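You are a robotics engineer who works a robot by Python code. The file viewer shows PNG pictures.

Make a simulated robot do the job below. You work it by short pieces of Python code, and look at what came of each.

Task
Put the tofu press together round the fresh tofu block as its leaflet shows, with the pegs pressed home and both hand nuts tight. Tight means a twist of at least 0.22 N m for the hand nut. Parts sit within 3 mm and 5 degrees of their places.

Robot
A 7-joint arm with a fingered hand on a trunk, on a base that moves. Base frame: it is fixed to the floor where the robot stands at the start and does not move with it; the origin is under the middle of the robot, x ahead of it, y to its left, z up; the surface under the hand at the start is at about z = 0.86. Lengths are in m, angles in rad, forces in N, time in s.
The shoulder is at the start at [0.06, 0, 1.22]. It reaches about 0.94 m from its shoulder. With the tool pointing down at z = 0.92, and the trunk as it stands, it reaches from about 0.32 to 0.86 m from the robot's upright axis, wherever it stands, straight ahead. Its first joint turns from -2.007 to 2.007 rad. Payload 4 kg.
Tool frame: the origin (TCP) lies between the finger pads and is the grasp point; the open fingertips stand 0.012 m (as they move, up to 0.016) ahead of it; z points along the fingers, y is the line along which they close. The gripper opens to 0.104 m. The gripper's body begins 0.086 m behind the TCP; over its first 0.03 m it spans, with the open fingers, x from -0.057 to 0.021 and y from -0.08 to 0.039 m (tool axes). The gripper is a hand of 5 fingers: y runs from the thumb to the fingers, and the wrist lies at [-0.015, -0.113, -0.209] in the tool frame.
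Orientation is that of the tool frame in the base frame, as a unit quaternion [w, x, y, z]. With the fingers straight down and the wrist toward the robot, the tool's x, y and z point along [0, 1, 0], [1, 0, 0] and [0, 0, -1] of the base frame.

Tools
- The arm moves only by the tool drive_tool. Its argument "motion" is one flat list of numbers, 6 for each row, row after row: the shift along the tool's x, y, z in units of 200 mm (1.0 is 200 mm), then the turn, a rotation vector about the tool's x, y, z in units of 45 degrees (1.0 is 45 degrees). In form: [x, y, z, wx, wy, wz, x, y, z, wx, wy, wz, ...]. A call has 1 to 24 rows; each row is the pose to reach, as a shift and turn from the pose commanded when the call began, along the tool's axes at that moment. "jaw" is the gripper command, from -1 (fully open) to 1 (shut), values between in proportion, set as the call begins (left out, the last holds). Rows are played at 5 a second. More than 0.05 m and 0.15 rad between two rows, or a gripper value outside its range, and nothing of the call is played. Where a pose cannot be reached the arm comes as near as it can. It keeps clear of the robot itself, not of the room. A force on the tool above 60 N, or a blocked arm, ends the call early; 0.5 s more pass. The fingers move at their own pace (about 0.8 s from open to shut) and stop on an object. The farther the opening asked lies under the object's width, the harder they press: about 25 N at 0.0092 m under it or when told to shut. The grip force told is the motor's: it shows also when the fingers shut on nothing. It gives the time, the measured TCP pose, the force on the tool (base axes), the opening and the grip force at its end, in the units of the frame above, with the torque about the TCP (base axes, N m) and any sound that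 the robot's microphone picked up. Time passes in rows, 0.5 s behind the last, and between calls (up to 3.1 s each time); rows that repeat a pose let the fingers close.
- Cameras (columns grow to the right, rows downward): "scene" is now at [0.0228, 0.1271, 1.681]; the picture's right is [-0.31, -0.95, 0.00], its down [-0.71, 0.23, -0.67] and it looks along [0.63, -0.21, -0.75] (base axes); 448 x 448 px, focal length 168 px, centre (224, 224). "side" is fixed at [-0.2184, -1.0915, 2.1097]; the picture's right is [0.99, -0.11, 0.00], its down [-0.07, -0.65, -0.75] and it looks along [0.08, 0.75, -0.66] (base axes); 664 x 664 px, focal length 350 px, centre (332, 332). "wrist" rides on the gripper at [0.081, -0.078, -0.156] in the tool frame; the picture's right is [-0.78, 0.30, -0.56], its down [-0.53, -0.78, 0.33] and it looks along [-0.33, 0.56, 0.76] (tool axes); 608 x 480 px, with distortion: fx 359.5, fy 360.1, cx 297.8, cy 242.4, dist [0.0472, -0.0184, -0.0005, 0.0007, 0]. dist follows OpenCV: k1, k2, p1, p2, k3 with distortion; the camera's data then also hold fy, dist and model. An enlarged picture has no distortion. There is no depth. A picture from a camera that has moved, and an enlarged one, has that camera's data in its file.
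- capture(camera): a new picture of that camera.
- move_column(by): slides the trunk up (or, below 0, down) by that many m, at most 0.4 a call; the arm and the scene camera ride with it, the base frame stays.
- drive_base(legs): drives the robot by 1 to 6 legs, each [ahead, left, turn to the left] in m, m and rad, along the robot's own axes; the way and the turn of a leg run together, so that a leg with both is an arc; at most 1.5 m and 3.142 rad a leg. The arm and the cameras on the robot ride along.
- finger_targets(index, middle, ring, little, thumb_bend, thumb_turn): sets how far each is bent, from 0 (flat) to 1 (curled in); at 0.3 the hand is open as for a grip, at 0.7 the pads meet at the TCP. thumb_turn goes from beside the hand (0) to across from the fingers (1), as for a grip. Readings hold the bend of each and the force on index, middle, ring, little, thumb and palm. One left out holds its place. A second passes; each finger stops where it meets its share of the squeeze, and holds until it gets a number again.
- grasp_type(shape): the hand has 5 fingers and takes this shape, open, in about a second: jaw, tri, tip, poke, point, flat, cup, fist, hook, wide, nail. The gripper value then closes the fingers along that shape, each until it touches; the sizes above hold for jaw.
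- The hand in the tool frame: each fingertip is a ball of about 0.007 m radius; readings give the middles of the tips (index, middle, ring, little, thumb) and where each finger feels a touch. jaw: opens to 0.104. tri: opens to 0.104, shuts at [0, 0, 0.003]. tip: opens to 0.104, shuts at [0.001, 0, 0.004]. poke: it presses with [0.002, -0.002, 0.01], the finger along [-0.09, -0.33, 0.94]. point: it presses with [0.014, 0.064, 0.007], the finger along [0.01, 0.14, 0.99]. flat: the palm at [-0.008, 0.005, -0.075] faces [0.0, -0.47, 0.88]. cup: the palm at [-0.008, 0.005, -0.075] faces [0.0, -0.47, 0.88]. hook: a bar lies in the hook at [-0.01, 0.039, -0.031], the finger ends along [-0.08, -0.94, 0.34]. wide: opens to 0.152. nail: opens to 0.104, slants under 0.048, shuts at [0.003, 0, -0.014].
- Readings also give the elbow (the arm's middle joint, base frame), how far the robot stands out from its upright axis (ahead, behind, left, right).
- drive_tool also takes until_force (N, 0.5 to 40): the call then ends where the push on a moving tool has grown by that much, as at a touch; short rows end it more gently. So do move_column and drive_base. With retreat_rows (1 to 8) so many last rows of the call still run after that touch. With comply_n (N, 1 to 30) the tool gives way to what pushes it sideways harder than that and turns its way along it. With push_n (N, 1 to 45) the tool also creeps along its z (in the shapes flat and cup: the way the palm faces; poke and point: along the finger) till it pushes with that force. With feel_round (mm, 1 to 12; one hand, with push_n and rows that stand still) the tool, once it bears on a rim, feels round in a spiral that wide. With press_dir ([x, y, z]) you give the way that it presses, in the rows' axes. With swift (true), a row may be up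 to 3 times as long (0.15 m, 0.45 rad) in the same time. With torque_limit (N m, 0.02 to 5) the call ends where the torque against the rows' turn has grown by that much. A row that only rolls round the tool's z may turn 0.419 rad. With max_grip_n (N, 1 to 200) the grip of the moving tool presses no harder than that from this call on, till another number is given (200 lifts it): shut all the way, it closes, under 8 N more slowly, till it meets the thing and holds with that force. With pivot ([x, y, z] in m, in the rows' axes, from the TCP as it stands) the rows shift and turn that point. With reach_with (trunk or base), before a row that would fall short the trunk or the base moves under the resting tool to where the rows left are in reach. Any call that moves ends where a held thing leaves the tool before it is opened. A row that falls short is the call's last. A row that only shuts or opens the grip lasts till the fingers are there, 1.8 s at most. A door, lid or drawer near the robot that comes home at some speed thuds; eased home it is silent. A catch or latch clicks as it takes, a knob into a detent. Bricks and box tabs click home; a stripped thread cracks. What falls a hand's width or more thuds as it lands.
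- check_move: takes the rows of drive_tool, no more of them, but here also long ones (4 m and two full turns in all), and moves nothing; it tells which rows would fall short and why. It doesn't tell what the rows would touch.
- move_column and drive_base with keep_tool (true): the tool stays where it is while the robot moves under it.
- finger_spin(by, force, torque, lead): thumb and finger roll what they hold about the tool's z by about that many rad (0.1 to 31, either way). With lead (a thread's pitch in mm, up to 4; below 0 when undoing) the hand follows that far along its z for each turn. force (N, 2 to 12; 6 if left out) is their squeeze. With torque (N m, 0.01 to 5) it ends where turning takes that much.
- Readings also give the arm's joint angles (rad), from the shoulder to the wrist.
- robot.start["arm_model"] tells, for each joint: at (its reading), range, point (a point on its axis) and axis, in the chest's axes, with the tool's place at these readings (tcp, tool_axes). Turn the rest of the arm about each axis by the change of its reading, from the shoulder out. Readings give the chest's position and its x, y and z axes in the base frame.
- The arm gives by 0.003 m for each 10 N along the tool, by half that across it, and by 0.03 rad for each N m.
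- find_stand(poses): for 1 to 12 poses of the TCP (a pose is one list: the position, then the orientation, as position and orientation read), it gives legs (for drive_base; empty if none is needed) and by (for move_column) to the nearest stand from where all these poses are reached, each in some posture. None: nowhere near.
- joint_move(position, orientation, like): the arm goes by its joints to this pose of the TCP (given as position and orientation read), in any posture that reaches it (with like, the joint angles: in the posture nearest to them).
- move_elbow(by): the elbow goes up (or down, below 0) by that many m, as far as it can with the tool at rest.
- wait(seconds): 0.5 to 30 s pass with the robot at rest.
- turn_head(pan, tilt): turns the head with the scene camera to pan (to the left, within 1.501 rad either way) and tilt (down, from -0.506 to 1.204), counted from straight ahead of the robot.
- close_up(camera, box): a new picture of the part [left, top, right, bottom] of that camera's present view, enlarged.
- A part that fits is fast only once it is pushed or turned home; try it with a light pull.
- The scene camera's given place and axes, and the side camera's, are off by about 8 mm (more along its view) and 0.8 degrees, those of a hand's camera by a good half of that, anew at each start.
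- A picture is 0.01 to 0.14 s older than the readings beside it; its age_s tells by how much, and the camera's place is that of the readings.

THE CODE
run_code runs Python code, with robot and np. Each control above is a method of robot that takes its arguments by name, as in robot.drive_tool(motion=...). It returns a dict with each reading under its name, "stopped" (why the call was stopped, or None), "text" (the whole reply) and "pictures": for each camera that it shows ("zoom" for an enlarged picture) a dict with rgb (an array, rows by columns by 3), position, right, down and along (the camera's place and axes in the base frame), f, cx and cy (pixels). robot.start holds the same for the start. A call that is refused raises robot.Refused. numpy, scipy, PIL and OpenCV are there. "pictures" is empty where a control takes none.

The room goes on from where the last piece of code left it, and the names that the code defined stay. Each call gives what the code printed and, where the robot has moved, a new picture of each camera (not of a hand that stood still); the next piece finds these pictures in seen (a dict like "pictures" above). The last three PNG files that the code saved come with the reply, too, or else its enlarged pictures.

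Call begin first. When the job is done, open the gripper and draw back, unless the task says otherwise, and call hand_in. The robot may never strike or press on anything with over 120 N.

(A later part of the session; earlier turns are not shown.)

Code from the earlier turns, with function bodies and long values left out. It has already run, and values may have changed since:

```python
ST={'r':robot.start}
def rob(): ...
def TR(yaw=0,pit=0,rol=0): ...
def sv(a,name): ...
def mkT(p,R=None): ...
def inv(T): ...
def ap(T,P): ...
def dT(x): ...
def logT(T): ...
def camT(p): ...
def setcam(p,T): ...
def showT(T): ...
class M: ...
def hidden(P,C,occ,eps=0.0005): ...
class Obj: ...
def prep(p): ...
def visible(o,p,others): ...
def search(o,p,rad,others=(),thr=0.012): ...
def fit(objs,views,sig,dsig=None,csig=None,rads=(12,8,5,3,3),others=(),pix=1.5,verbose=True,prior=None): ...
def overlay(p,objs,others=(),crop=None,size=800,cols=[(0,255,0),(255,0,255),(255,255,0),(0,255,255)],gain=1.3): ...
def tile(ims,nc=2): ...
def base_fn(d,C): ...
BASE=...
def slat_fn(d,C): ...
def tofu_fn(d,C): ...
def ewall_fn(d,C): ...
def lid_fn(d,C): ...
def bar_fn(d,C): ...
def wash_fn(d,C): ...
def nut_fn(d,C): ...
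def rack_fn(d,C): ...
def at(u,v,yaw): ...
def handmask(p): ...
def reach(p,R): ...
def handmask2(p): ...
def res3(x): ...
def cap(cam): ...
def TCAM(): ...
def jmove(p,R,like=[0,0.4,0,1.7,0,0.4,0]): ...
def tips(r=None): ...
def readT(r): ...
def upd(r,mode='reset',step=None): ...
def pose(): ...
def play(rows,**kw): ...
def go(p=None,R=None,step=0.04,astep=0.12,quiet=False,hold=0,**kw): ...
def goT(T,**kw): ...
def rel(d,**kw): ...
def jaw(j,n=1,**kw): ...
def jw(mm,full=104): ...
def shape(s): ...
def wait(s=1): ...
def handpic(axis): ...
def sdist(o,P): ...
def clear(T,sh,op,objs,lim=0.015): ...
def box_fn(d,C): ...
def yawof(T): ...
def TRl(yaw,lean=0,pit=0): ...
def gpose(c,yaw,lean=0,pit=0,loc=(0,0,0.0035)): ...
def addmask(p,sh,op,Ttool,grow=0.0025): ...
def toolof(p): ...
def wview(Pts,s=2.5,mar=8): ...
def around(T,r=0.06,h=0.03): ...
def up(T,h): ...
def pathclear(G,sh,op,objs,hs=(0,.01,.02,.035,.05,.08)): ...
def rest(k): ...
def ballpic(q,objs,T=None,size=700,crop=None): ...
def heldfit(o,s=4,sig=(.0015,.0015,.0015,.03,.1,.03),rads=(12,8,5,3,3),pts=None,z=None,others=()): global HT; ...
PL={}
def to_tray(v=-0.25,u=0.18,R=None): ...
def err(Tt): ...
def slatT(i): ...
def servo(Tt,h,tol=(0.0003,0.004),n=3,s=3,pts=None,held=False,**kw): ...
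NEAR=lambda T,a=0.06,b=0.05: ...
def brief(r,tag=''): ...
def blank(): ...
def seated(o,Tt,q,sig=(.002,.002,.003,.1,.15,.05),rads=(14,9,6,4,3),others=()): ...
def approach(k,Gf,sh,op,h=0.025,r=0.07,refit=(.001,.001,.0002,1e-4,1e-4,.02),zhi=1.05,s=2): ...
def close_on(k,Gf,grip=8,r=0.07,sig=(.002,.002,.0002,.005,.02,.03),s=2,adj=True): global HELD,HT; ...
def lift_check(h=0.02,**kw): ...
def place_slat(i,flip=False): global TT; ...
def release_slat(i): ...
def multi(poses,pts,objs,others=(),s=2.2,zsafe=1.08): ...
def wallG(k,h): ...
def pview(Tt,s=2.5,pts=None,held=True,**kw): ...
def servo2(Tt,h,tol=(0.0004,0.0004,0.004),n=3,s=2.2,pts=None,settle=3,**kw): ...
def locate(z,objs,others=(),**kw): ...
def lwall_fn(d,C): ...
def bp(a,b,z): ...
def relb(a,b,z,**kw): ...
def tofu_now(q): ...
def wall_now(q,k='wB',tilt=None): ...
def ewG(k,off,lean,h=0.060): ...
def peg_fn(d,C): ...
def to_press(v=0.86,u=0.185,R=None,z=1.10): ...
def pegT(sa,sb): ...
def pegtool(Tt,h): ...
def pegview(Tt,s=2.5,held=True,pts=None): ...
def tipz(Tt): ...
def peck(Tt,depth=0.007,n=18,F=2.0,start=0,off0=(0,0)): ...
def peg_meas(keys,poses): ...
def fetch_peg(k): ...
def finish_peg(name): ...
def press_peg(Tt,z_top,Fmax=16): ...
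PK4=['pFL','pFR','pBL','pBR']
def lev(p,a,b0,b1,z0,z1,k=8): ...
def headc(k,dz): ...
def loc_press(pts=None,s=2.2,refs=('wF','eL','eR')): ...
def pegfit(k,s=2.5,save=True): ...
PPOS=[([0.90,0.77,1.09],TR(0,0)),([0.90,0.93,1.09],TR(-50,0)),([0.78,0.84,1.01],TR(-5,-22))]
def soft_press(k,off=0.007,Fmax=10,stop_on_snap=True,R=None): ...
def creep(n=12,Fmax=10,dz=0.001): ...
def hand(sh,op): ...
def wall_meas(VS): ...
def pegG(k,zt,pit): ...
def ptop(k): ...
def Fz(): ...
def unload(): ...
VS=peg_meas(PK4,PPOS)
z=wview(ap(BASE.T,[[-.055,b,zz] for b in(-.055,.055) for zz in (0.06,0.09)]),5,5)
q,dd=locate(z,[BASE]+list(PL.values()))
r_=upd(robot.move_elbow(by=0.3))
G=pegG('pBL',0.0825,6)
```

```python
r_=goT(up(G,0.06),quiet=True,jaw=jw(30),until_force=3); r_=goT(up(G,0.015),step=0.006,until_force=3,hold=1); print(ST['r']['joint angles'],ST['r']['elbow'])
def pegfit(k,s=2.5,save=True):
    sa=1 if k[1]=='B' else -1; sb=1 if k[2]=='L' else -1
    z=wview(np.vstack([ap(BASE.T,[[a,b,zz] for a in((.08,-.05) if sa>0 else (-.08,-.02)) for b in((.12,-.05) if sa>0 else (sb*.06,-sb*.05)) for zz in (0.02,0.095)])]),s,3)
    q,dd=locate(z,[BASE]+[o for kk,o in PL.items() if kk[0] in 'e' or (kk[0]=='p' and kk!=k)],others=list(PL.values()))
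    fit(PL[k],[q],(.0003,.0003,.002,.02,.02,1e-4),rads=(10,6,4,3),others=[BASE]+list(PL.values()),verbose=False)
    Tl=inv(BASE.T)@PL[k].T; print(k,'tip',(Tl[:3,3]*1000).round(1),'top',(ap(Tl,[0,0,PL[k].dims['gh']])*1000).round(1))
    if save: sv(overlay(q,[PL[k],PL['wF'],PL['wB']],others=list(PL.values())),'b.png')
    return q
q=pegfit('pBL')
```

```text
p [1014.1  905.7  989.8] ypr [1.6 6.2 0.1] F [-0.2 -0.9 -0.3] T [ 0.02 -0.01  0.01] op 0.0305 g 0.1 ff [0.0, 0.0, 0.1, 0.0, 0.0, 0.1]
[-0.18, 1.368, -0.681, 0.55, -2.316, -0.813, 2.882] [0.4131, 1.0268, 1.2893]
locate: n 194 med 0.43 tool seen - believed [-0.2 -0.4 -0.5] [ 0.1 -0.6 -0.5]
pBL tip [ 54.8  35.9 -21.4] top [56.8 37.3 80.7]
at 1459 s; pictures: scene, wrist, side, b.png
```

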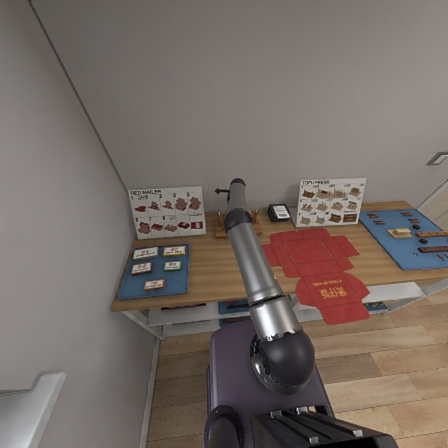

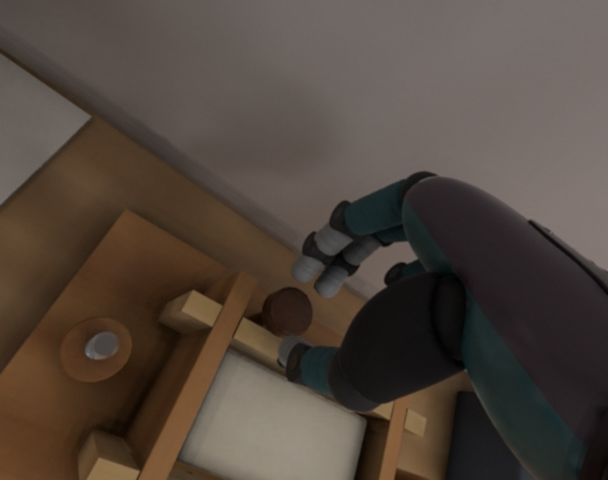

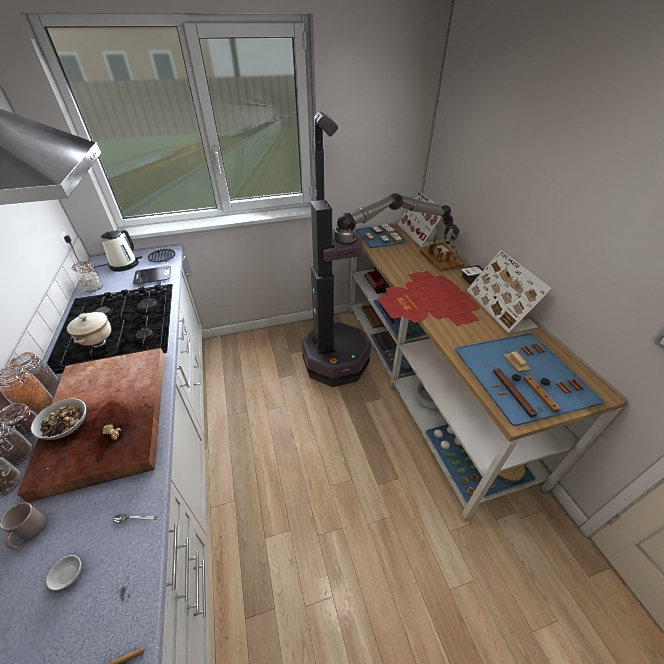

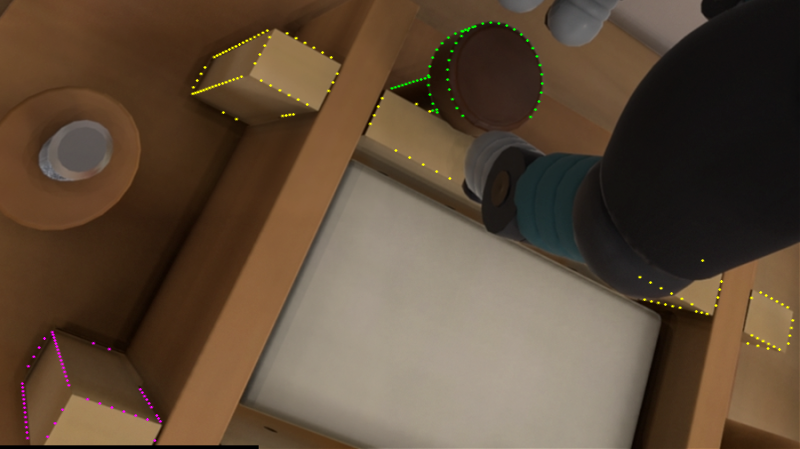

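```python
PL['pBL'].T=PL['pBL'].T@mkT([0,0,0.0006])
G=pegG('pBL',0.082,6)
r_=goT(G,step=0.003,until_force=3,hold=1); assert not r_['stopped']
r_=jaw(1,n=2,max_grip_n=20); brief(r_); print(r_.get('touch'))
q=pegfit('pBL'); z0=ptop('pBL')[2]
for i in range(7):
    relb(0,0,1.3,step=0.0015,hold=2); q=pegfit('pBL')
    if ptop('pBL')[2]>z0+1.5 or Fz()[2]<-13: break
```

```text
p [1015.4  906.4  974.4] ypr [2.  6.1 0.1] F [ 0.2 -0.2 -0.4] T [0.02 0.01 0.  ] op 0.0305 g 0.1 ff [0.1, 0.0, 0.1, 0.1, 0.0, 0.1]
 p [1015.2  906.5  973.9] ypr [2.  6.  0.1] F [-0.  -0.4 -0. ] T [-0.   -0.08 -0.01] op 0.0202 g 19.8 ff [9.8, 8.5, 0.1, 0.0, 17.5, 0.0]
[[0.0069, 0.0138, 0.0038], [-0.0048, 0.0127, 0.0032], None, None, [0.0003, -0.0127, 0.0015]]
locate: n 224 med 0.55 tool seen - believed [ 0.2  0.2 -0.3] [ 0.  -0.2  4. ]
pBL tip [ 54.8  35.9 -21.5] top [57.1 37.6 80.5]
 p [1014.9  906.5  974.1] ypr [2.  6.  0.1] F [ 1.3 -0.5 -1.5] T [-0.   -0.08  0.  ] op 0.0202 g 19.4 ff [9.6, 8.9, 0.0, 0.0, 17.0, 0.0]
locate: n 205 med 0.45 tool seen - believed [-0.1  0.2 -1.1] [ 0.1 -0.1  1. ]
pBL tip [ 54.8  35.9 -22.1] top [57.3 37.6 80. ]
 p [1015.3  906.9  974.4] ypr [2.2 6.3 0.1] F [-0.2 -0.5 -5.5] T [-0.01 -0.03  0.01] op 0.0199 g 20.3 ff [9.1, 8.8, 0.0, 0.0, 16.8, 0.0]
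locate: n 205 med 0.50 tool seen - believed [ 0.3  0.3 -0.9] [-0.6  0.9  0.2]
pBL tip [ 54.7  35.9 -22.4] top [57.8 37.8 79.7]
 p [1014.4  906.4  974.4] ypr [2.2 6.3 0.1] F [ 0.3 -0.8 -7.9] T [-0.04  0.02  0.01] op 0.0198 g 19.7 ff [9.1, 8.5, 0.1, 0.0, 16.1, 0.0]
locate: n 200 med 0.45 tool seen - believed [-0.1  0.2 -0.2] [-0.  -0.1  0.7]
pBL tip [ 54.7  35.9 -22.2] top [57.9 37.7 79.9]
 p [1015.8  905.4  976.7] ypr [2.2 6.3 0.1] F [-0.2 -0.6 -8.2] T [-0.01 -0.02 -0.01] op 0.0198 g 20.2 ff [9.1, 8.5, 0.1, 0.0, 16.2, 0.1]
locate: n 203 med 0.48 tool seen - believed [ 0.3 -0.2 -0.1] [-0.2 -0.3  0.5]
pBL tip [ 54.8  35.9 -21.3] top [58.4 37.2 80.7]
 p [1015.4  906.2  977.3] ypr [2.2 6.3 0.1] F [-0.4 -0.8 -8.4] T [-0.02 -0.04 -0.03] op 0.0196 g 19.8 ff [9.1, 8.9, 0.1, 0.0, 15.6, 0.0]
locate: n 200 med 0.51 tool seen - believed [-0.2 -0.2 -0.3] [-0.1  0.2 -0.1]
pBL tip [ 54.8  35.9 -20.6] top [58.3 36.7 81.4]
 p [1015.1  906.1  978. ] ypr [2.2 6.3 0.1] F [-0.  -0.8 -8.2] T [-0.02 -0.03  0.02] op 0.0196 g 19.8 ff [9.1, 8.8, 0.0, 0.0, 15.5, 0.0]
locate: n 210 med 0.50 tool seen - believed [-0.4 -0.1 -0.1] [-0.2 -0.1 -0.2]
pBL tip [ 54.8  35.9 -19.9] top [58.  36.5 82.2]
at 1467 s; pictures: scene, wrist, side, b.png
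```

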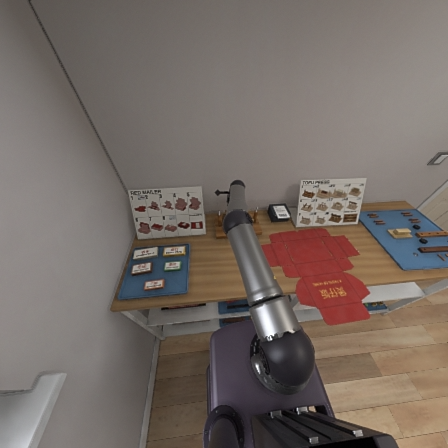

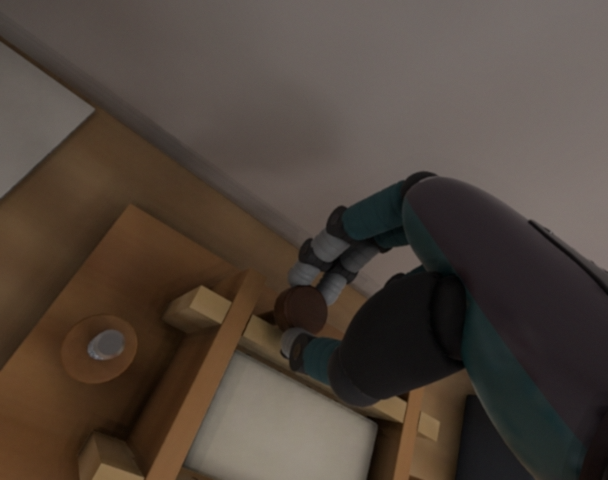

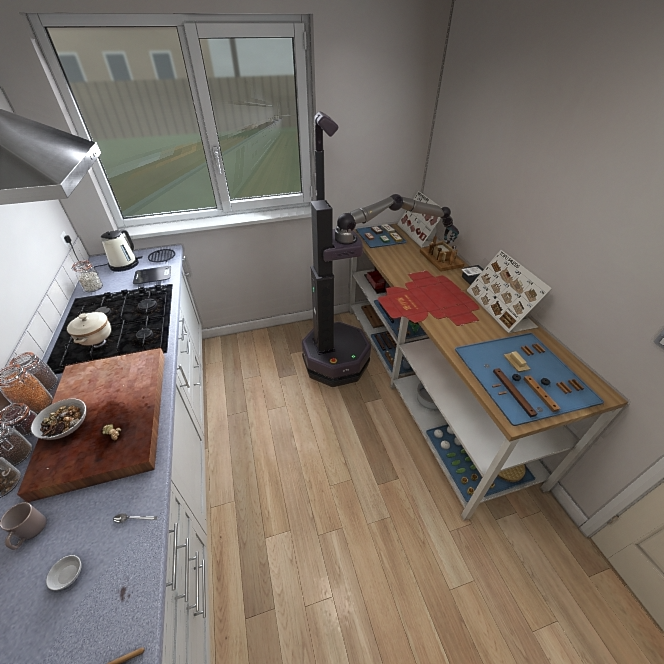

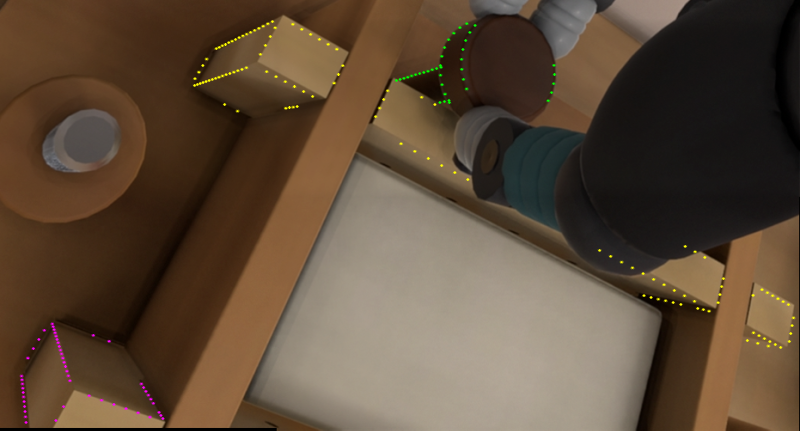

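```python
print(ST['r']['touch'])
relb(-1.2,-0.5,-2,step=0.001,hold=2); relb(-1.3,-0.3,-1.5,step=0.001,hold=2); q=pegfit('pBL'); print(ST['r']['touch'])
r_=jaw(jw(29),n=3); brief(r_)
rel([0,0,0.025],step=0.004,until_force=3,quiet=True); q=pegfit('pBL')
G=pegG('pBR',0.082,6); print(clear(G,'tri',30,{k:o for k,o in PL.items() if k!='pBR'}), reach(G[:3,3],G[:3,:3]))
r_=goT(up(G,0.03),quiet=True,step=0.02,jaw=jw(30),until_force=3); r_=goT(up(G,0.015),step=0.006,until_force=3,hold=1); print(ST['r']['joint angles'],ST['r']['elbow'])
q=pegfit('pBL'); q=pegfit('pBR')
```

```text
[[0.0066, 0.0128, 0.0048], [-0.0059, 0.0127, 0.0057], None, None, [0.0011, -0.0124, 0.0028]]
 p [1013.8  905.4  978.2] ypr [2.2 6.1 0.1] F [ 0.5 -0.  -4.8] T [ 0.01 -0.06  0.01] op 0.0196 g 19.8 ff [9.5, 8.0, 0.0, 0.0, 16.0, 0.0]
 p [1012.8  905.   977.9] ypr [2.2 6.1 0.1] F [ 1.2 -0.5 -0.9] T [-0.01 -0.09 -0.01] op 0.0198 g 20.1 ff [10.0, 9.0, 0.0, 0.0, 16.4, 0.0]
locate: n 199 med 0.51 tool seen - believed [0.9 0.1 2.6] [ 0.1 -2.7  0.4]
pBL tip [ 54.8  35.8 -19.4] top [56.5 35.8 82.6]
[[0.0067, 0.013, 0.0043], [-0.0061, 0.0123, 0.004], None, None, [0.0014, -0.013, 0.0016]]
 p [1013.4  905.3  978.2] ypr [2.2 6.3 0.1] F [0.3 0.1 0. ] T [-0.01  0.    0.05] op 0.0289 g 0.0 ff [0.0, 0.0, 0.1, 0.0, 0.0, 0.0]
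locate: n 240 med 0.36 tool seen - believed [-0.6  0.5  0.2] [0.4 1.2 0.4]
pBL tip [ 54.7  35.8 -19.4] top [55.2 36.1 82.6]
{'wB': (np.float64(2.7), [0, -22, 3]), 'eR': (np.float64(12.5), [-9, 22, 4])} True
 p [1019.1  831.   988.3] ypr [ 1.5  5.7 -0.1] F [ 0.1 -0.3 -0.1] T [0.   0.   0.04] op 0.0305 g 0.0 ff [0.0, 0.0, 0.0, 0.1, 0.0, 0.0]
[-0.052, 1.398, -0.693, 0.485, -2.248, -0.848, 2.768] [0.428, 0.9869, 1.2781]
locate: n 209 med 0.51 tool seen - believed [ 0.2 -0.7  0.1] [ 0.4 -1.2 -1.7]
pBL tip [ 54.7  35.9 -17.6] top [54.6 37.2 84.4]
locate: n 209 med 0.47 tool seen - believed [-0.   0.1 -0.1] [ 0.1 -0.3 -0.3]
pBR tip [ 55.3 -36.2 -20.9] top [ 57.9 -36.5  81.1]
at 1478 s; pictures: scene, wrist, side, b.png
```

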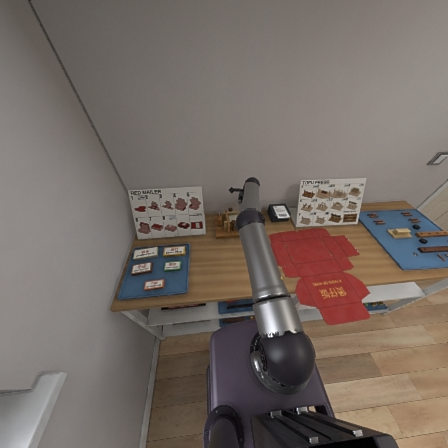

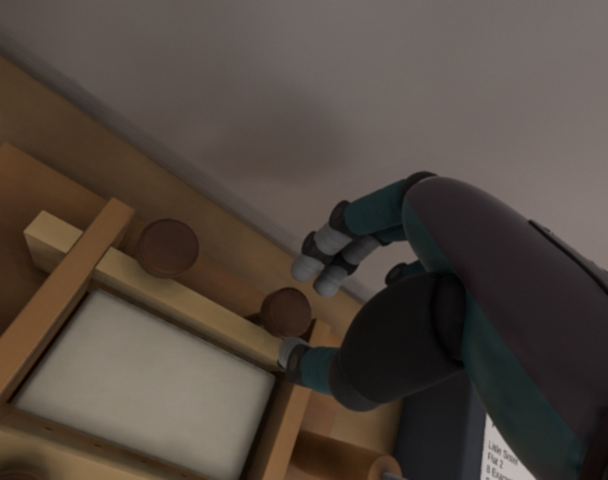

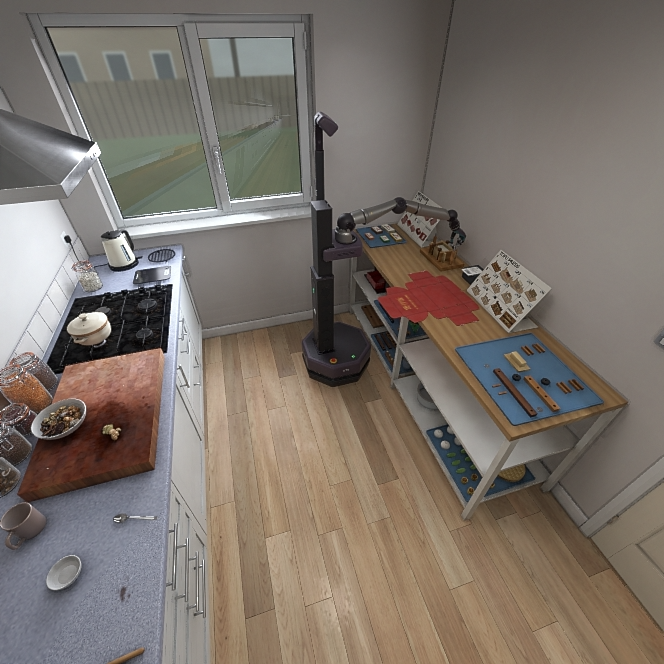

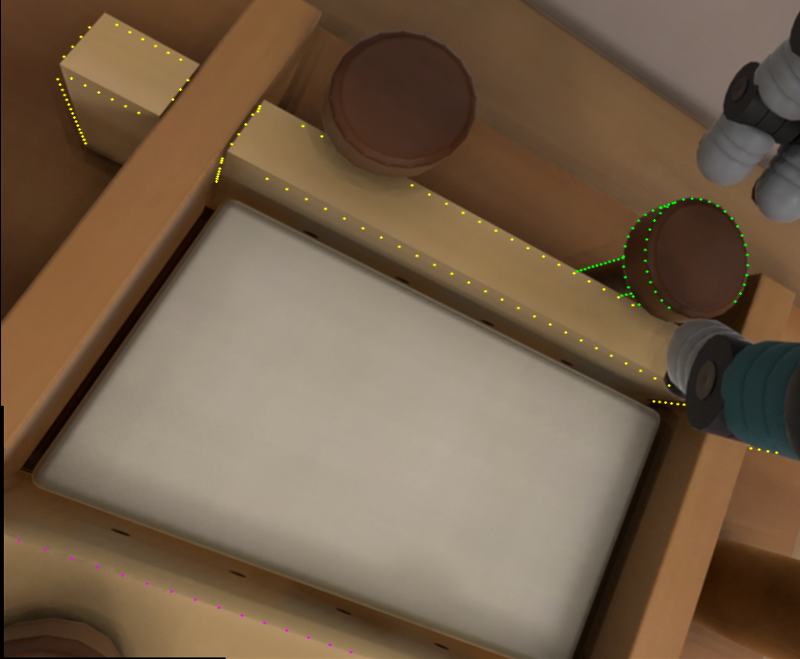

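```python
G=pegG('pBR',0.082,6)
r_=goT(G,step=0.003,until_force=3,hold=1); assert not r_['stopped']
r_=jaw(1,n=2,max_grip_n=20); brief(r_); print(r_.get('touch'))
ns=0
for i in range(8):
    relb(0,0,1.3,step=0.0015,hold=2)
    if Fz()[2]<-7.3: ns+=1
    if ns>=4 or Fz()[2]<-13: break
q=pegfit('pBR')
relb(-1.5,0.2,-2,step=0.001,hold=2); relb(-1.5,0.2,-1.5,step=0.001,hold=2); q=pegfit('pBR'); print(ST['r']['touch'])
```

```text
p [1019.8  831.6  972.2] ypr [2.  6.1 0.1] F [-0.  -0.1 -0.9] T [ 0.    0.01 -0.01] op 0.0305 g 0.1 ff [0.0, 0.0, 0.0, 0.0, 0.1, 0.1]
 p [1018.   832.2  971.1] ypr [2.  6.1 0.1] F [-0.4  0.1  0.1] T [-0.   -0.02  0.  ] op 0.0198 g 19.7 ff [9.1, 7.2, 0.0, 0.0, 17.6, 0.0]
[[0.0079, 0.0115, 0.0046], [-0.006, 0.013, 0.0038], None, None, [0.0011, -0.014, 0.0021]]
 p [1017.8  832.   971.4] ypr [2.  6.1 0.1] F [-0.   0.5 -2.2] T [ 0.03 -0.01 -0.02] op 0.0195 g 20.3 ff [9.8, 7.6, 0.0, 0.1, 16.8, 0.1]
 p [1018.1  832.7  972.4] ypr [ 1.9  6.2 -0. ] F [-0.2 -0.2 -5.2] T [-0.01 -0.06  0.01] op 0.0195 g 19.8 ff [9.7, 7.5, 0.0, 0.0, 16.4, 0.1]
 p [1017.7  831.5  973.2] ypr [ 2.  6. -0.] F [ 0.2 -0.8 -6.3] T [ 0.01 -0.02  0.01] op 0.0195 g 20.2 ff [9.4, 7.6, 0.0, 0.0, 16.5, 0.0]
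 p [1017.6  831.9  975.5] ypr [ 2.  6. -0.] F [ 0.1  0.4 -8.4] T [-0.03 -0.11 -0.01] op 0.0195 g 19.5 ff [9.2, 7.7, 0.0, 0.0, 15.9, 0.0]
 p [1018.7  831.6  976. ] ypr [2.  5.9 0.1] F [ 0.6 -0.1 -8.6] T [-0.   -0.07  0.  ] op 0.0193 g 20.2 ff [9.2, 8.0, 0.0, 0.0, 15.8, 0.1]
 p [1018.2  832.9  984. ] ypr [2.1 5.9 0.1] F [ 0.4  0.1 -6.8] T [-0.02 -0.07  0.  ] op 0.0193 g 20.3 ff [9.5, 8.5, 0.0, 0.0, 16.7, 0.0]
 p [1018.3  833.3  983.9] ypr [2.1 5.9 0.1] F [ 0.7 -0.5 -0.7] T [ 0.01 -0.09 -0.02] op 0.0193 g 20.2 ff [9.7, 8.8, 0.0, 0.0, 16.9, 0.1]
 p [1018.6  832.8  986.3] ypr [2.1 5.9 0.1] F [ 0.6 -0.2 -0.8] T [ 0.   -0.09  0.04] op 0.0193 g 20.2 ff [9.9, 8.8, 0.0, 0.0, 17.2, 0.0]
    >> heard: pop
locate: n 208 med 0.40 tool seen - believed [1.1 0.4 1.7] [-0.8  0.1  0.3]
pBR tip [ 55.3 -36.2 -20.4] top [ 58.9 -37.1  81.6]
 p [1018.2  832.   984.7] ypr [2.1 5.9 0.1] F [0.8 0.  2.9] T [ 0.03 -0.06  0.01] op 0.0193 g 20.0 ff [11.1, 9.2, 0.0, 0.1, 18.3, 0.0]
 p [1016.   832.7  983.8] ypr [2.  5.9 0.1] F [ 1.7 -0.4  3.8] T [-0.03 -0.17 -0.01] op 0.0194 g 20.2 ff [11.4, 9.8, 0.1, 0.0, 18.7, 0.0]
locate: n 220 med 0.44 tool seen - believed [ 0.6 -0.   0.9] [-0.2 -0.8 -0.8]
pBR tip [ 55.2 -36.2 -21.3] top [ 56.7 -36.6  80.7]
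[[0.007, 0.0121, 0.0047], [-0.0075, 0.0131, 0.0044], None, None, [0.0005, -0.0131, 0.0015]]
at 1490 s; pictures: scene, wrist, side, b.png
```

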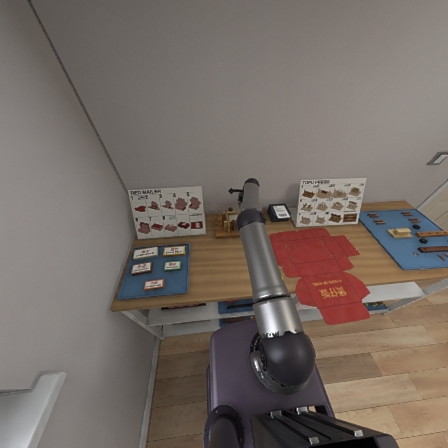

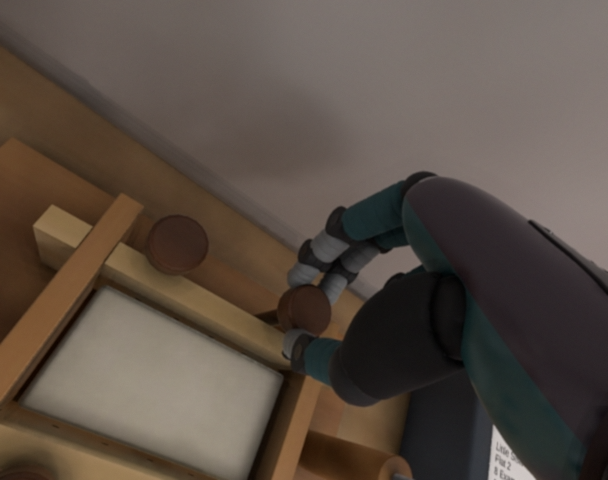

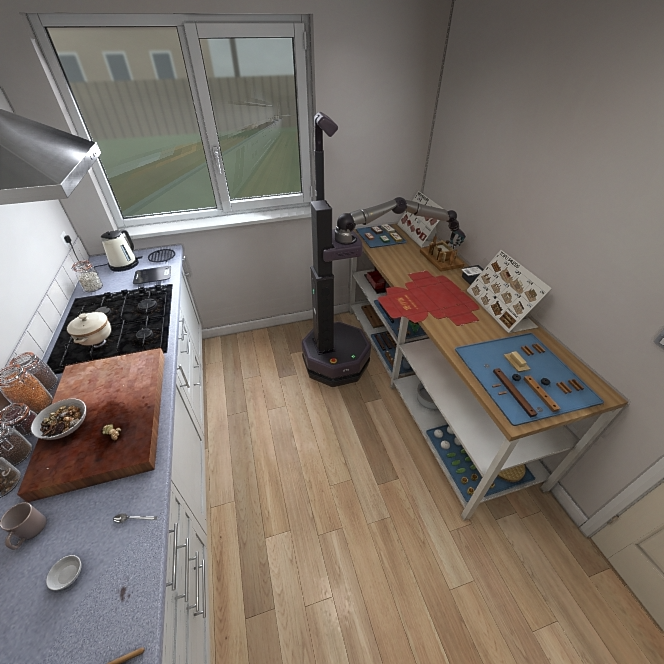

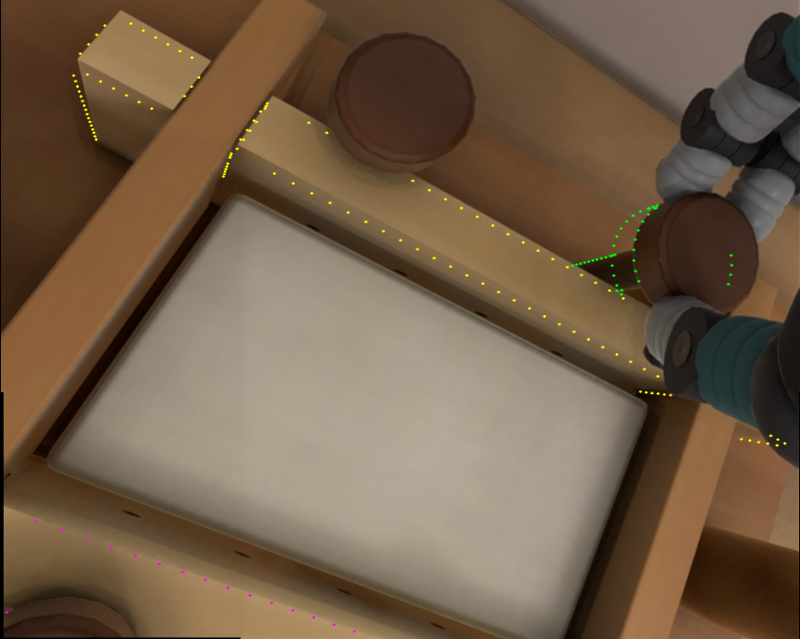

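```python
PL['pBR'].T=pegT(1,-1)@mkT([0,0,-0.0095])
q=pegfit('pBR'); 
fit(PL['wB'],[q],(.0003,.0005,.0003,.002,.03,.003),rads=(8,6,4,3),others=[BASE]+list(PL.values()),verbose=False); print('wB',showT(inv(BASE.T)@PL['wB'].T))
fit(PL['wF'],[q],(.0003,.0005,.0003,.002,.03,.003),rads=(8,6,4,3),others=[BASE]+list(PL.values()),verbose=False); print('wF',showT(inv(BASE.T)@PL['wF'].T))
sv(overlay(q,[PL['pBR'],PL['wF'],PL['wB'],PL['pBL']],others=list(PL.values()),size=1100),'b.png')
```

```text
locate: n 218 med 0.44 tool seen - believed [-0. -0.  0.] [-0.1 -0.3 -0.1]
pBR tip [ 55.  -36.   -9.3] top [ 56.2 -36.   92.8]
wB p [39.8 -0.1 -5.4] ypr [ 0.04 -0.39  0.05]
wF p [-39.5   0.5  -5.7] ypr [ 0.12 -0.44  0.25]
at 1490 s; pictures: b.png
```

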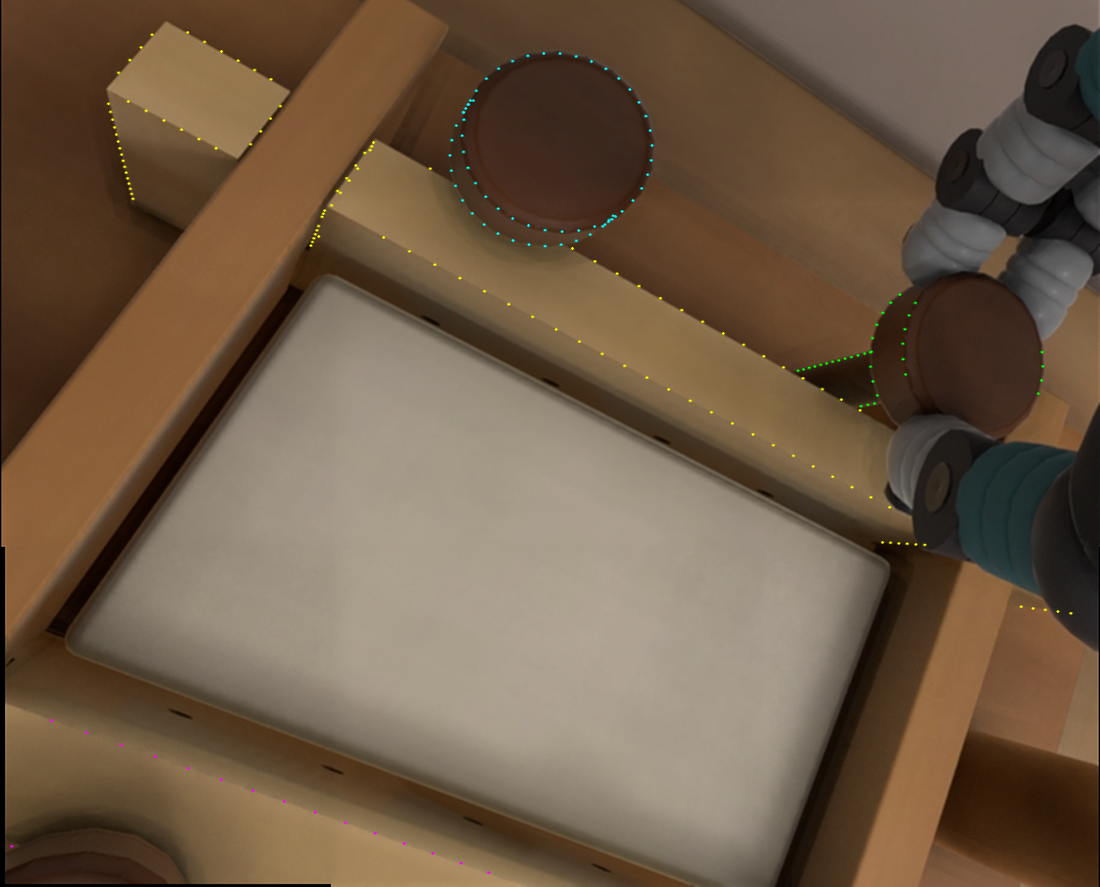

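```python
relb(-1.0,0,0,step=0.001,hold=1,quiet=True)
for i in range(22):
    r_=relb(0,0,-1.2,step=0.0012,hold=2)
    if Fz()[2]>15.5: break
print(ST['r']['touch'])
PL['pBR'].T=pegT(1,-1)@mkT([0,0,-0.0188]); q=pegfit('pBR')
```

```text
p [1014.1  833.9  981.1] ypr [ 2.   5.7 -0.1] F [ 2.  -0.2  2.5] T [ 0.02 -0.19 -0.01] op 0.0195 g 20.1 ff [11.8, 9.8, 0.0, 0.1, 18.4, 0.1]
 p [1015.7  833.   980.5] ypr [ 2.   5.7 -0.1] F [ 1.9 -0.1  2.5] T [-0.02 -0.16  0.02] op 0.0198 g 20.3 ff [14.7, 11.3, 0.1, 0.1, 18.7, 0.0]
 p [1016.8  834.3  980.6] ypr [ 2.   5.9 -0. ] F [ 1.1 -0.1  3.2] T [ 0.   -0.15  0.01] op 0.0198 g 19.7 ff [14.4, 11.5, 0.1, 0.0, 18.8, 0.1]
 p [1015.5  832.3  978.8] ypr [1.9 5.8 0. ] F [ 1.8 -0.1  4.8] T [-0.02 -0.13 -0.01] op 0.0198 g 19.9 ff [14.4, 11.4, 0.1, 0.0, 18.9, 0.0]
 p [1015.7  831.8  978.7] ypr [ 1.9  5.7 -0.1] F [ 1.8 -0.1  5.7] T [-0.03 -0.11 -0.06] op 0.0199 g 20.2 ff [13.1, 12.5, 0.0, 0.0, 18.6, 0.0]
 p [1015.9  832.3  977.3] ypr [1.8 5.8 0. ] F [1.1 0.2 5.8] T [-0.01 -0.1  -0.04] op 0.0196 g 20.0 ff [11.4, 11.3, 0.0, 0.1, 18.0, 0.1]
 p [1015.5  832.4  976.9] ypr [ 1.8  5.7 -0.1] F [ 1.3 -0.3  7.2] T [-0.02 -0.1  -0.02] op 0.0198 g 20.1 ff [11.5, 11.4, 0.0, 0.0, 18.0, 0.1]
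 p [1014.9  832.7  977.3] ypr [1.9 5.6 0. ] F [ 1.  -0.1  9.2] T [ 0.02 -0.1   0.  ] op 0.0192 g 19.9 ff [12.3, 11.2, 0.1, 0.0, 18.0, 0.1]
 p [1014.8  832.8  977.1] ypr [ 1.9  5.6 -0.1] F [ 1.8 -0.7  9.8] T [-0.03 -0.14  0.01] op 0.0192 g 20.1 ff [12.3, 11.2, 0.0, 0.0, 18.1, 0.0]
   (off the aim by [ 0.5 -0.4 -5.8 -4.5 -0.7 -0.3] )
 p [1016.   833.2  977.8] ypr [ 1.9  5.5 -0.1] F [ 1.  -0.4 10.3] T [-0.02 -0.13  0.02] op 0.0192 g 20.4 ff [12.3, 11.3, 0.0, 0.0, 18.0, 0.1]
 p [1014.8  832.2  973.7] ypr [ 1.9  5.6 -0.1] F [ 1.6 -0.1  7.9] T [ 0.02 -0.14 -0.01] op 0.0192 g 20.3 ff [12.5, 11.0, 0.1, 0.0, 17.8, 0.0]
    >> heard: snap
 p [1015.7  833.5  972.2] ypr [ 1.9  5.6 -0.1] F [1.7 0.2 8.7] T [ 0.02 -0.15  0.02] op 0.0193 g 19.9 ff [13.0, 11.0, 0.0, 0.0, 18.7, 0.0]
 p [1016.1  832.6  972.9] ypr [1.9 5.6 0. ] F [ 1.2 -0.2 10.5] T [-0.01 -0.1   0.02] op 0.0193 g 20.5 ff [13.1, 11.2, 0.1, 0.0, 18.9, 0.0]
 p [1016.2  832.6  972.8] ypr [ 1.9  5.6 -0.1] F [ 1.5 -0.6 11.8] T [ 0.   -0.09  0.02] op 0.0193 g 20.1 ff [13.0, 11.2, 0.0, 0.0, 19.0, 0.0]
 p [1016.5  832.6  972.6] ypr [ 1.9  5.5 -0.1] F [ 1.3 -0.1 14.3] T [-0.01 -0.09  0.01] op 0.0193 g 19.9 ff [12.9, 11.4, 0.1, 0.0, 19.2, 0.1]
 p [1016.3  832.7  973.1] ypr [ 1.9  5.5 -0.1] F [ 1.5 -0.8 14.8] T [ 0.01 -0.07  0.01] op 0.0193 g 19.7 ff [13.0, 11.3, 0.1, 0.0, 19.3, 0.0]
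 p [1016.7  832.7  972.7] ypr [ 2.1  5.4 -0.1] F [ 1.5 -1.  16.9] T [ 0.03 -0.1   0.01] op 0.0197 g 20.2 ff [13.4, 12.0, 0.0, 0.0, 19.2, 0.1]
[[0.0064, 0.012, 0.0042], [-0.0061, 0.0122, 0.004], None, None, [0.0008, -0.0141, 0.0016]]
locate: n 188 med 0.37 tool seen - believed [1.7 0.  1.2] [-0.3 -1.3  1. ]
pBR tip [ 55.  -35.9 -18.7] top [ 56.3 -35.2  83.3]
at 1503 s; pictures: scene, wrist, side, b.png
```

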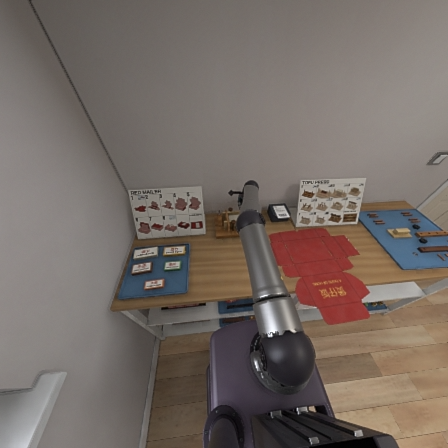

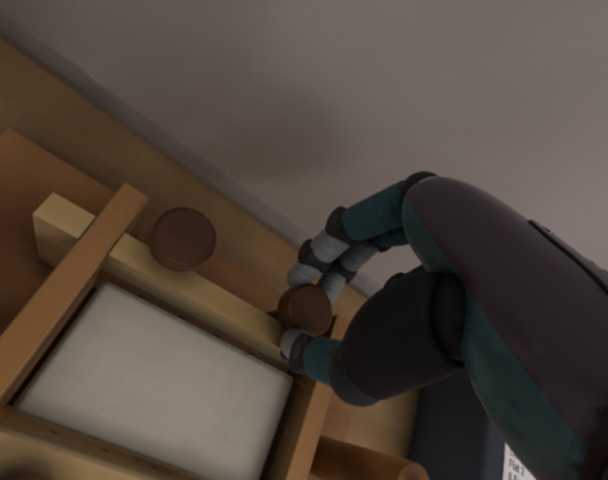

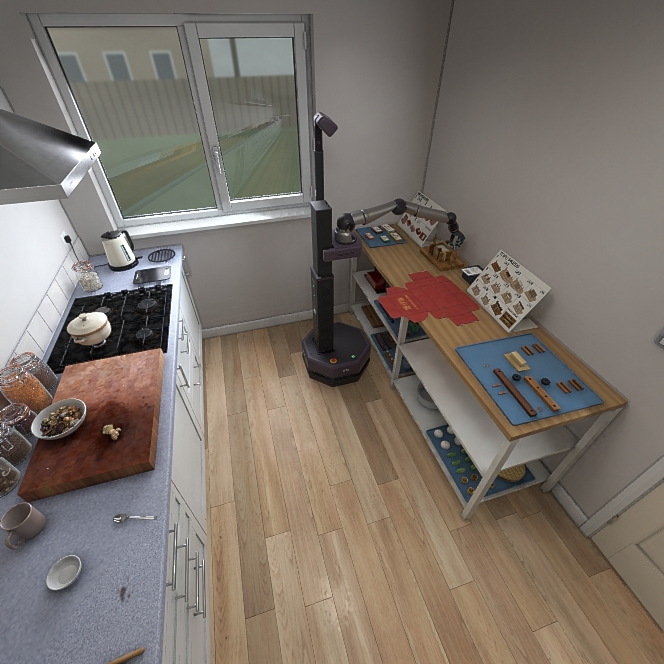

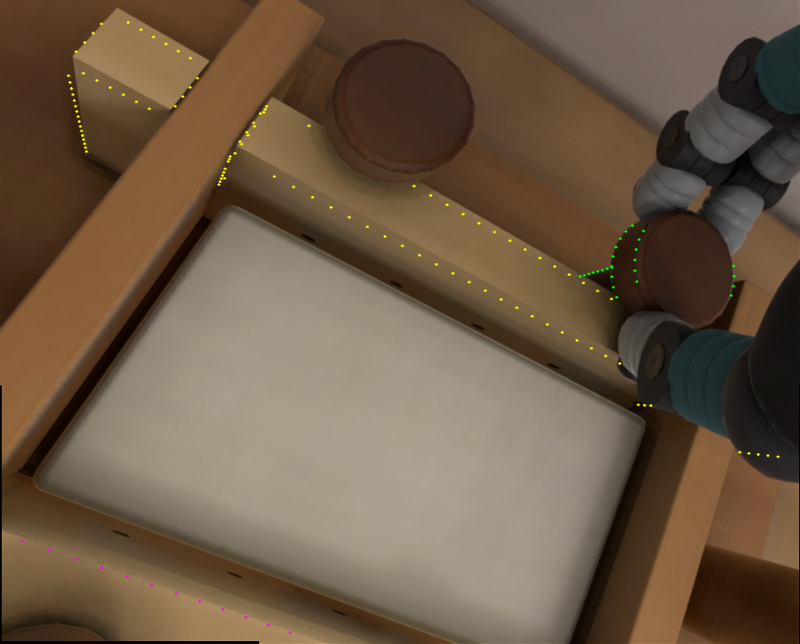

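```python
unload()
r_=jaw(jw(29),n=3); brief(r_)
rel([0,0,0.028],step=0.004,until_force=3,quiet=True)
PL['pBL'].T=pegT(1,1)@mkT([0,0,-0.0177])
G=pegG('pBL',0.0855,6); print(clear(G,'tri',30,{k:o for k,o in PL.items() if k!='pBL'}), reach(G[:3,3],G[:3,:3]))
r_=goT(up(G,0.025),quiet=True,step=0.02,jaw=jw(30),until_force=3); r_=goT(up(G,0.015),step=0.006,until_force=3,hold=1)
q=pegfit('pBL')
r_=goT(G,step=0.003,until_force=3,hold=1); assert not r_['stopped']
r_=jaw(1,n=2,max_grip_n=20); brief(r_); print(r_.get('touch'))
for i in range(14):
    r_=relb(0,0,-1.2,step=0.0012,hold=2)
    if Fz()[2]>15.5: break
print(ST['r']['touch']); q=pegfit('pBL')
```

```text
(off the aim by [ 0.6 -2.4  6.6  7.1  1.1 -1.5] )
 p [1015.5  833.   973. ] ypr [ 2.1  5.9 -0. ] F [3.  1.3 4.5] T [ 0.03 -0.15  0.01] op 0.0205 g 20.1 ff [12.5, 11.1, 0.1, 0.0, 18.3, 0.0]
 p [1015.5  833.   973.2] ypr [1.9 5.9 0.1] F [2.2 0.6 2.8] T [ 0.02 -0.12  0.05] op 0.0205 g 20.1 ff [12.0, 10.7, 0.0, 0.1, 18.3, 0.0]
 p [1016.   832.9  973.4] ypr [2.  6.  0.1] F [ 1.3  0.6 -0.3] T [ 0.02 -0.12  0.05] op 0.0204 g 19.7 ff [11.6, 9.9, 0.0, 0.0, 18.3, 0.0]
 p [1014.8  831.6  973.8] ypr [2.  6.2 0. ] F [ 0.2 -0.  -1.8] T [ 0.01 -0.01  0.  ] op 0.03 g 0.0 ff [0.0, 0.0, 0.0, 0.0, 0.1, 0.0]
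{'wB': (np.float64(6.2), [0, -22, 3]), 'eL': (np.float64(13.2), [8, 22, 4])} True
 p [1013.9  904.   988.8] ypr [2.  6.2 0. ] F [-0.1  0.1  0.1] T [-0.01 -0.01  0.01] op 0.0302 g 0.0 ff [0.0, 0.0, 0.0, 0.0, 0.0, 0.1]
locate: n 198 med 0.34 tool seen - believed [ 0.4 -0.2 -1.5] [-1.2 -0.1  1.2]
pBL tip [ 54.9  36.  -18.2] top [54.7 36.4 83.9]
 p [1015.3  904.3  976.7] ypr [ 1.5  6.2 -0.2] F [ 0.4 -0.1 -0.2] T [ 0.04 -0.03 -0.01] op 0.0302 g 0.1 ff [0.0, 0.1, 0.0, 0.0, 0.1, 0.0]
 p [1015.3  904.5  976.7] ypr [ 1.5  6.2 -0.2] F [ 0.4 -0.1  0. ] T [ 0.01 -0.   -0.03] op 0.0225 g 15.2 ff [6.3, 3.7, 0.0, 0.1, 9.8, 0.1]
[[0.0069, 0.0128, 0.004], [-0.006, 0.0115, 0.0038], None, None, [0.0017, -0.0136, 0.0014]]
 p [1015.1  904.4  976.5] ypr [ 1.5  6.1 -0.1] F [ 0.5 -0.4  1.7] T [-0.01 -0.05 -0.03] op 0.0196 g 20.1 ff [11.4, 8.6, 0.0, 0.0, 18.6, 0.1]
 p [1014.3  904.6  975.9] ypr [ 1.6  6.1 -0.1] F [ 0.5 -0.9  3.2] T [-0.02 -0.01  0.  ] op 0.0195 g 19.6 ff [11.5, 9.6, 0.0, 0.0, 18.6, 0.0]
 p [1014.1  904.3  975.7] ypr [ 1.6  6.  -0. ] F [ 0.3 -0.1  4.9] T [ 0.01 -0.02  0.01] op 0.019 g 19.6 ff [11.7, 9.0, 0.0, 0.2, 18.9, 0.0]
 p [1013.9  903.5  976.4] ypr [ 1.3  6.  -0.1] F [ 0.8 -0.8  6. ] T [-0.02 -0.01 -0.01] op 0.0192 g 20.4 ff [11.4, 7.8, 0.1, 0.0, 19.0, 0.0]
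   (off the aim by [-0.2 -0.5 -5.1 -1.1 -1.1  6.9] )
 p [1014.2  903.8  976.1] ypr [ 1.3  6.  -0.1] F [ 0.2 -0.   7.4] T [ 0.01 -0.01 -0.03] op 0.0192 g 19.8 ff [11.4, 7.9, 0.0, 0.0, 19.1, 0.0]
 p [1015.2  904.6  974.2] ypr [ 1.3  6.  -0.1] F [ 0.  -0.6  7.9] T [ 0.04 -0.02  0.04] op 0.0192 g 20.0 ff [11.6, 7.4, 0.0, 0.0, 19.1, 0.1]
 p [1014.5  904.6  973.2] ypr [ 1.3  6.  -0.1] F [ 0.2 -0.4  7.7] T [ 0.02 -0.   -0.01] op 0.0192 g 20.5 ff [11.8, 7.3, 0.1, 0.0, 18.5, 0.0]
 p [1014.9  904.4  972.9] ypr [ 1.5  6.  -0.1] F [ 0.4 -0.3  9.1] T [0.   0.01 0.02] op 0.0192 g 20.4 ff [13.2, 6.9, 0.1, 0.0, 19.2, 0.0]
 p [1014.8  904.4  972.8] ypr [ 1.5  5.9 -0.1] F [ 1.3 -1.  11.3] T [ 0.01 -0.    0.  ] op 0.0194 g 20.3 ff [13.6, 7.6, 0.0, 0.1, 19.2, 0.0]
 p [1015.3  904.6  972.1] ypr [ 1.5  5.9 -0.1] F [ 0.6 -1.2 13.3] T [ 0.04 -0.01  0.02] op 0.0195 g 20.1 ff [13.7, 7.8, 0.1, 0.1, 19.7, 0.1]
 p [1015.4  904.7  971.8] ypr [ 1.5  5.7 -0.1] F [ 1.4 -0.8 13.9] T [ 0.04  0.01 -0.01] op 0.0194 g 20.2 ff [14.0, 7.9, 0.0, 0.0, 19.9, 0.1]
 p [1017.   904.9  971. ] ypr [ 1.5  5.7 -0.1] F [ 1.5 -1.1 15.6] T [-0.03 -0.04 -0.04] op 0.019 g 19.6 ff [14.5, 7.9, 0.0, 0.1, 20.0, 0.0]
[[0.007, 0.0122, 0.0033], [-0.0062, 0.0105, 0.0024], None, None, [0.0005, -0.0138, 0.0021]]
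locate: n 197 med 0.50 tool seen - believed [ 0.5 -0.2  1.1] [-0.8 -2.4  0.5]
pBL tip [ 54.9  36.  -19. ] top [55.5 38.4 83.1]
at 1529 s; pictures: scene, wrist, side, b.png
```

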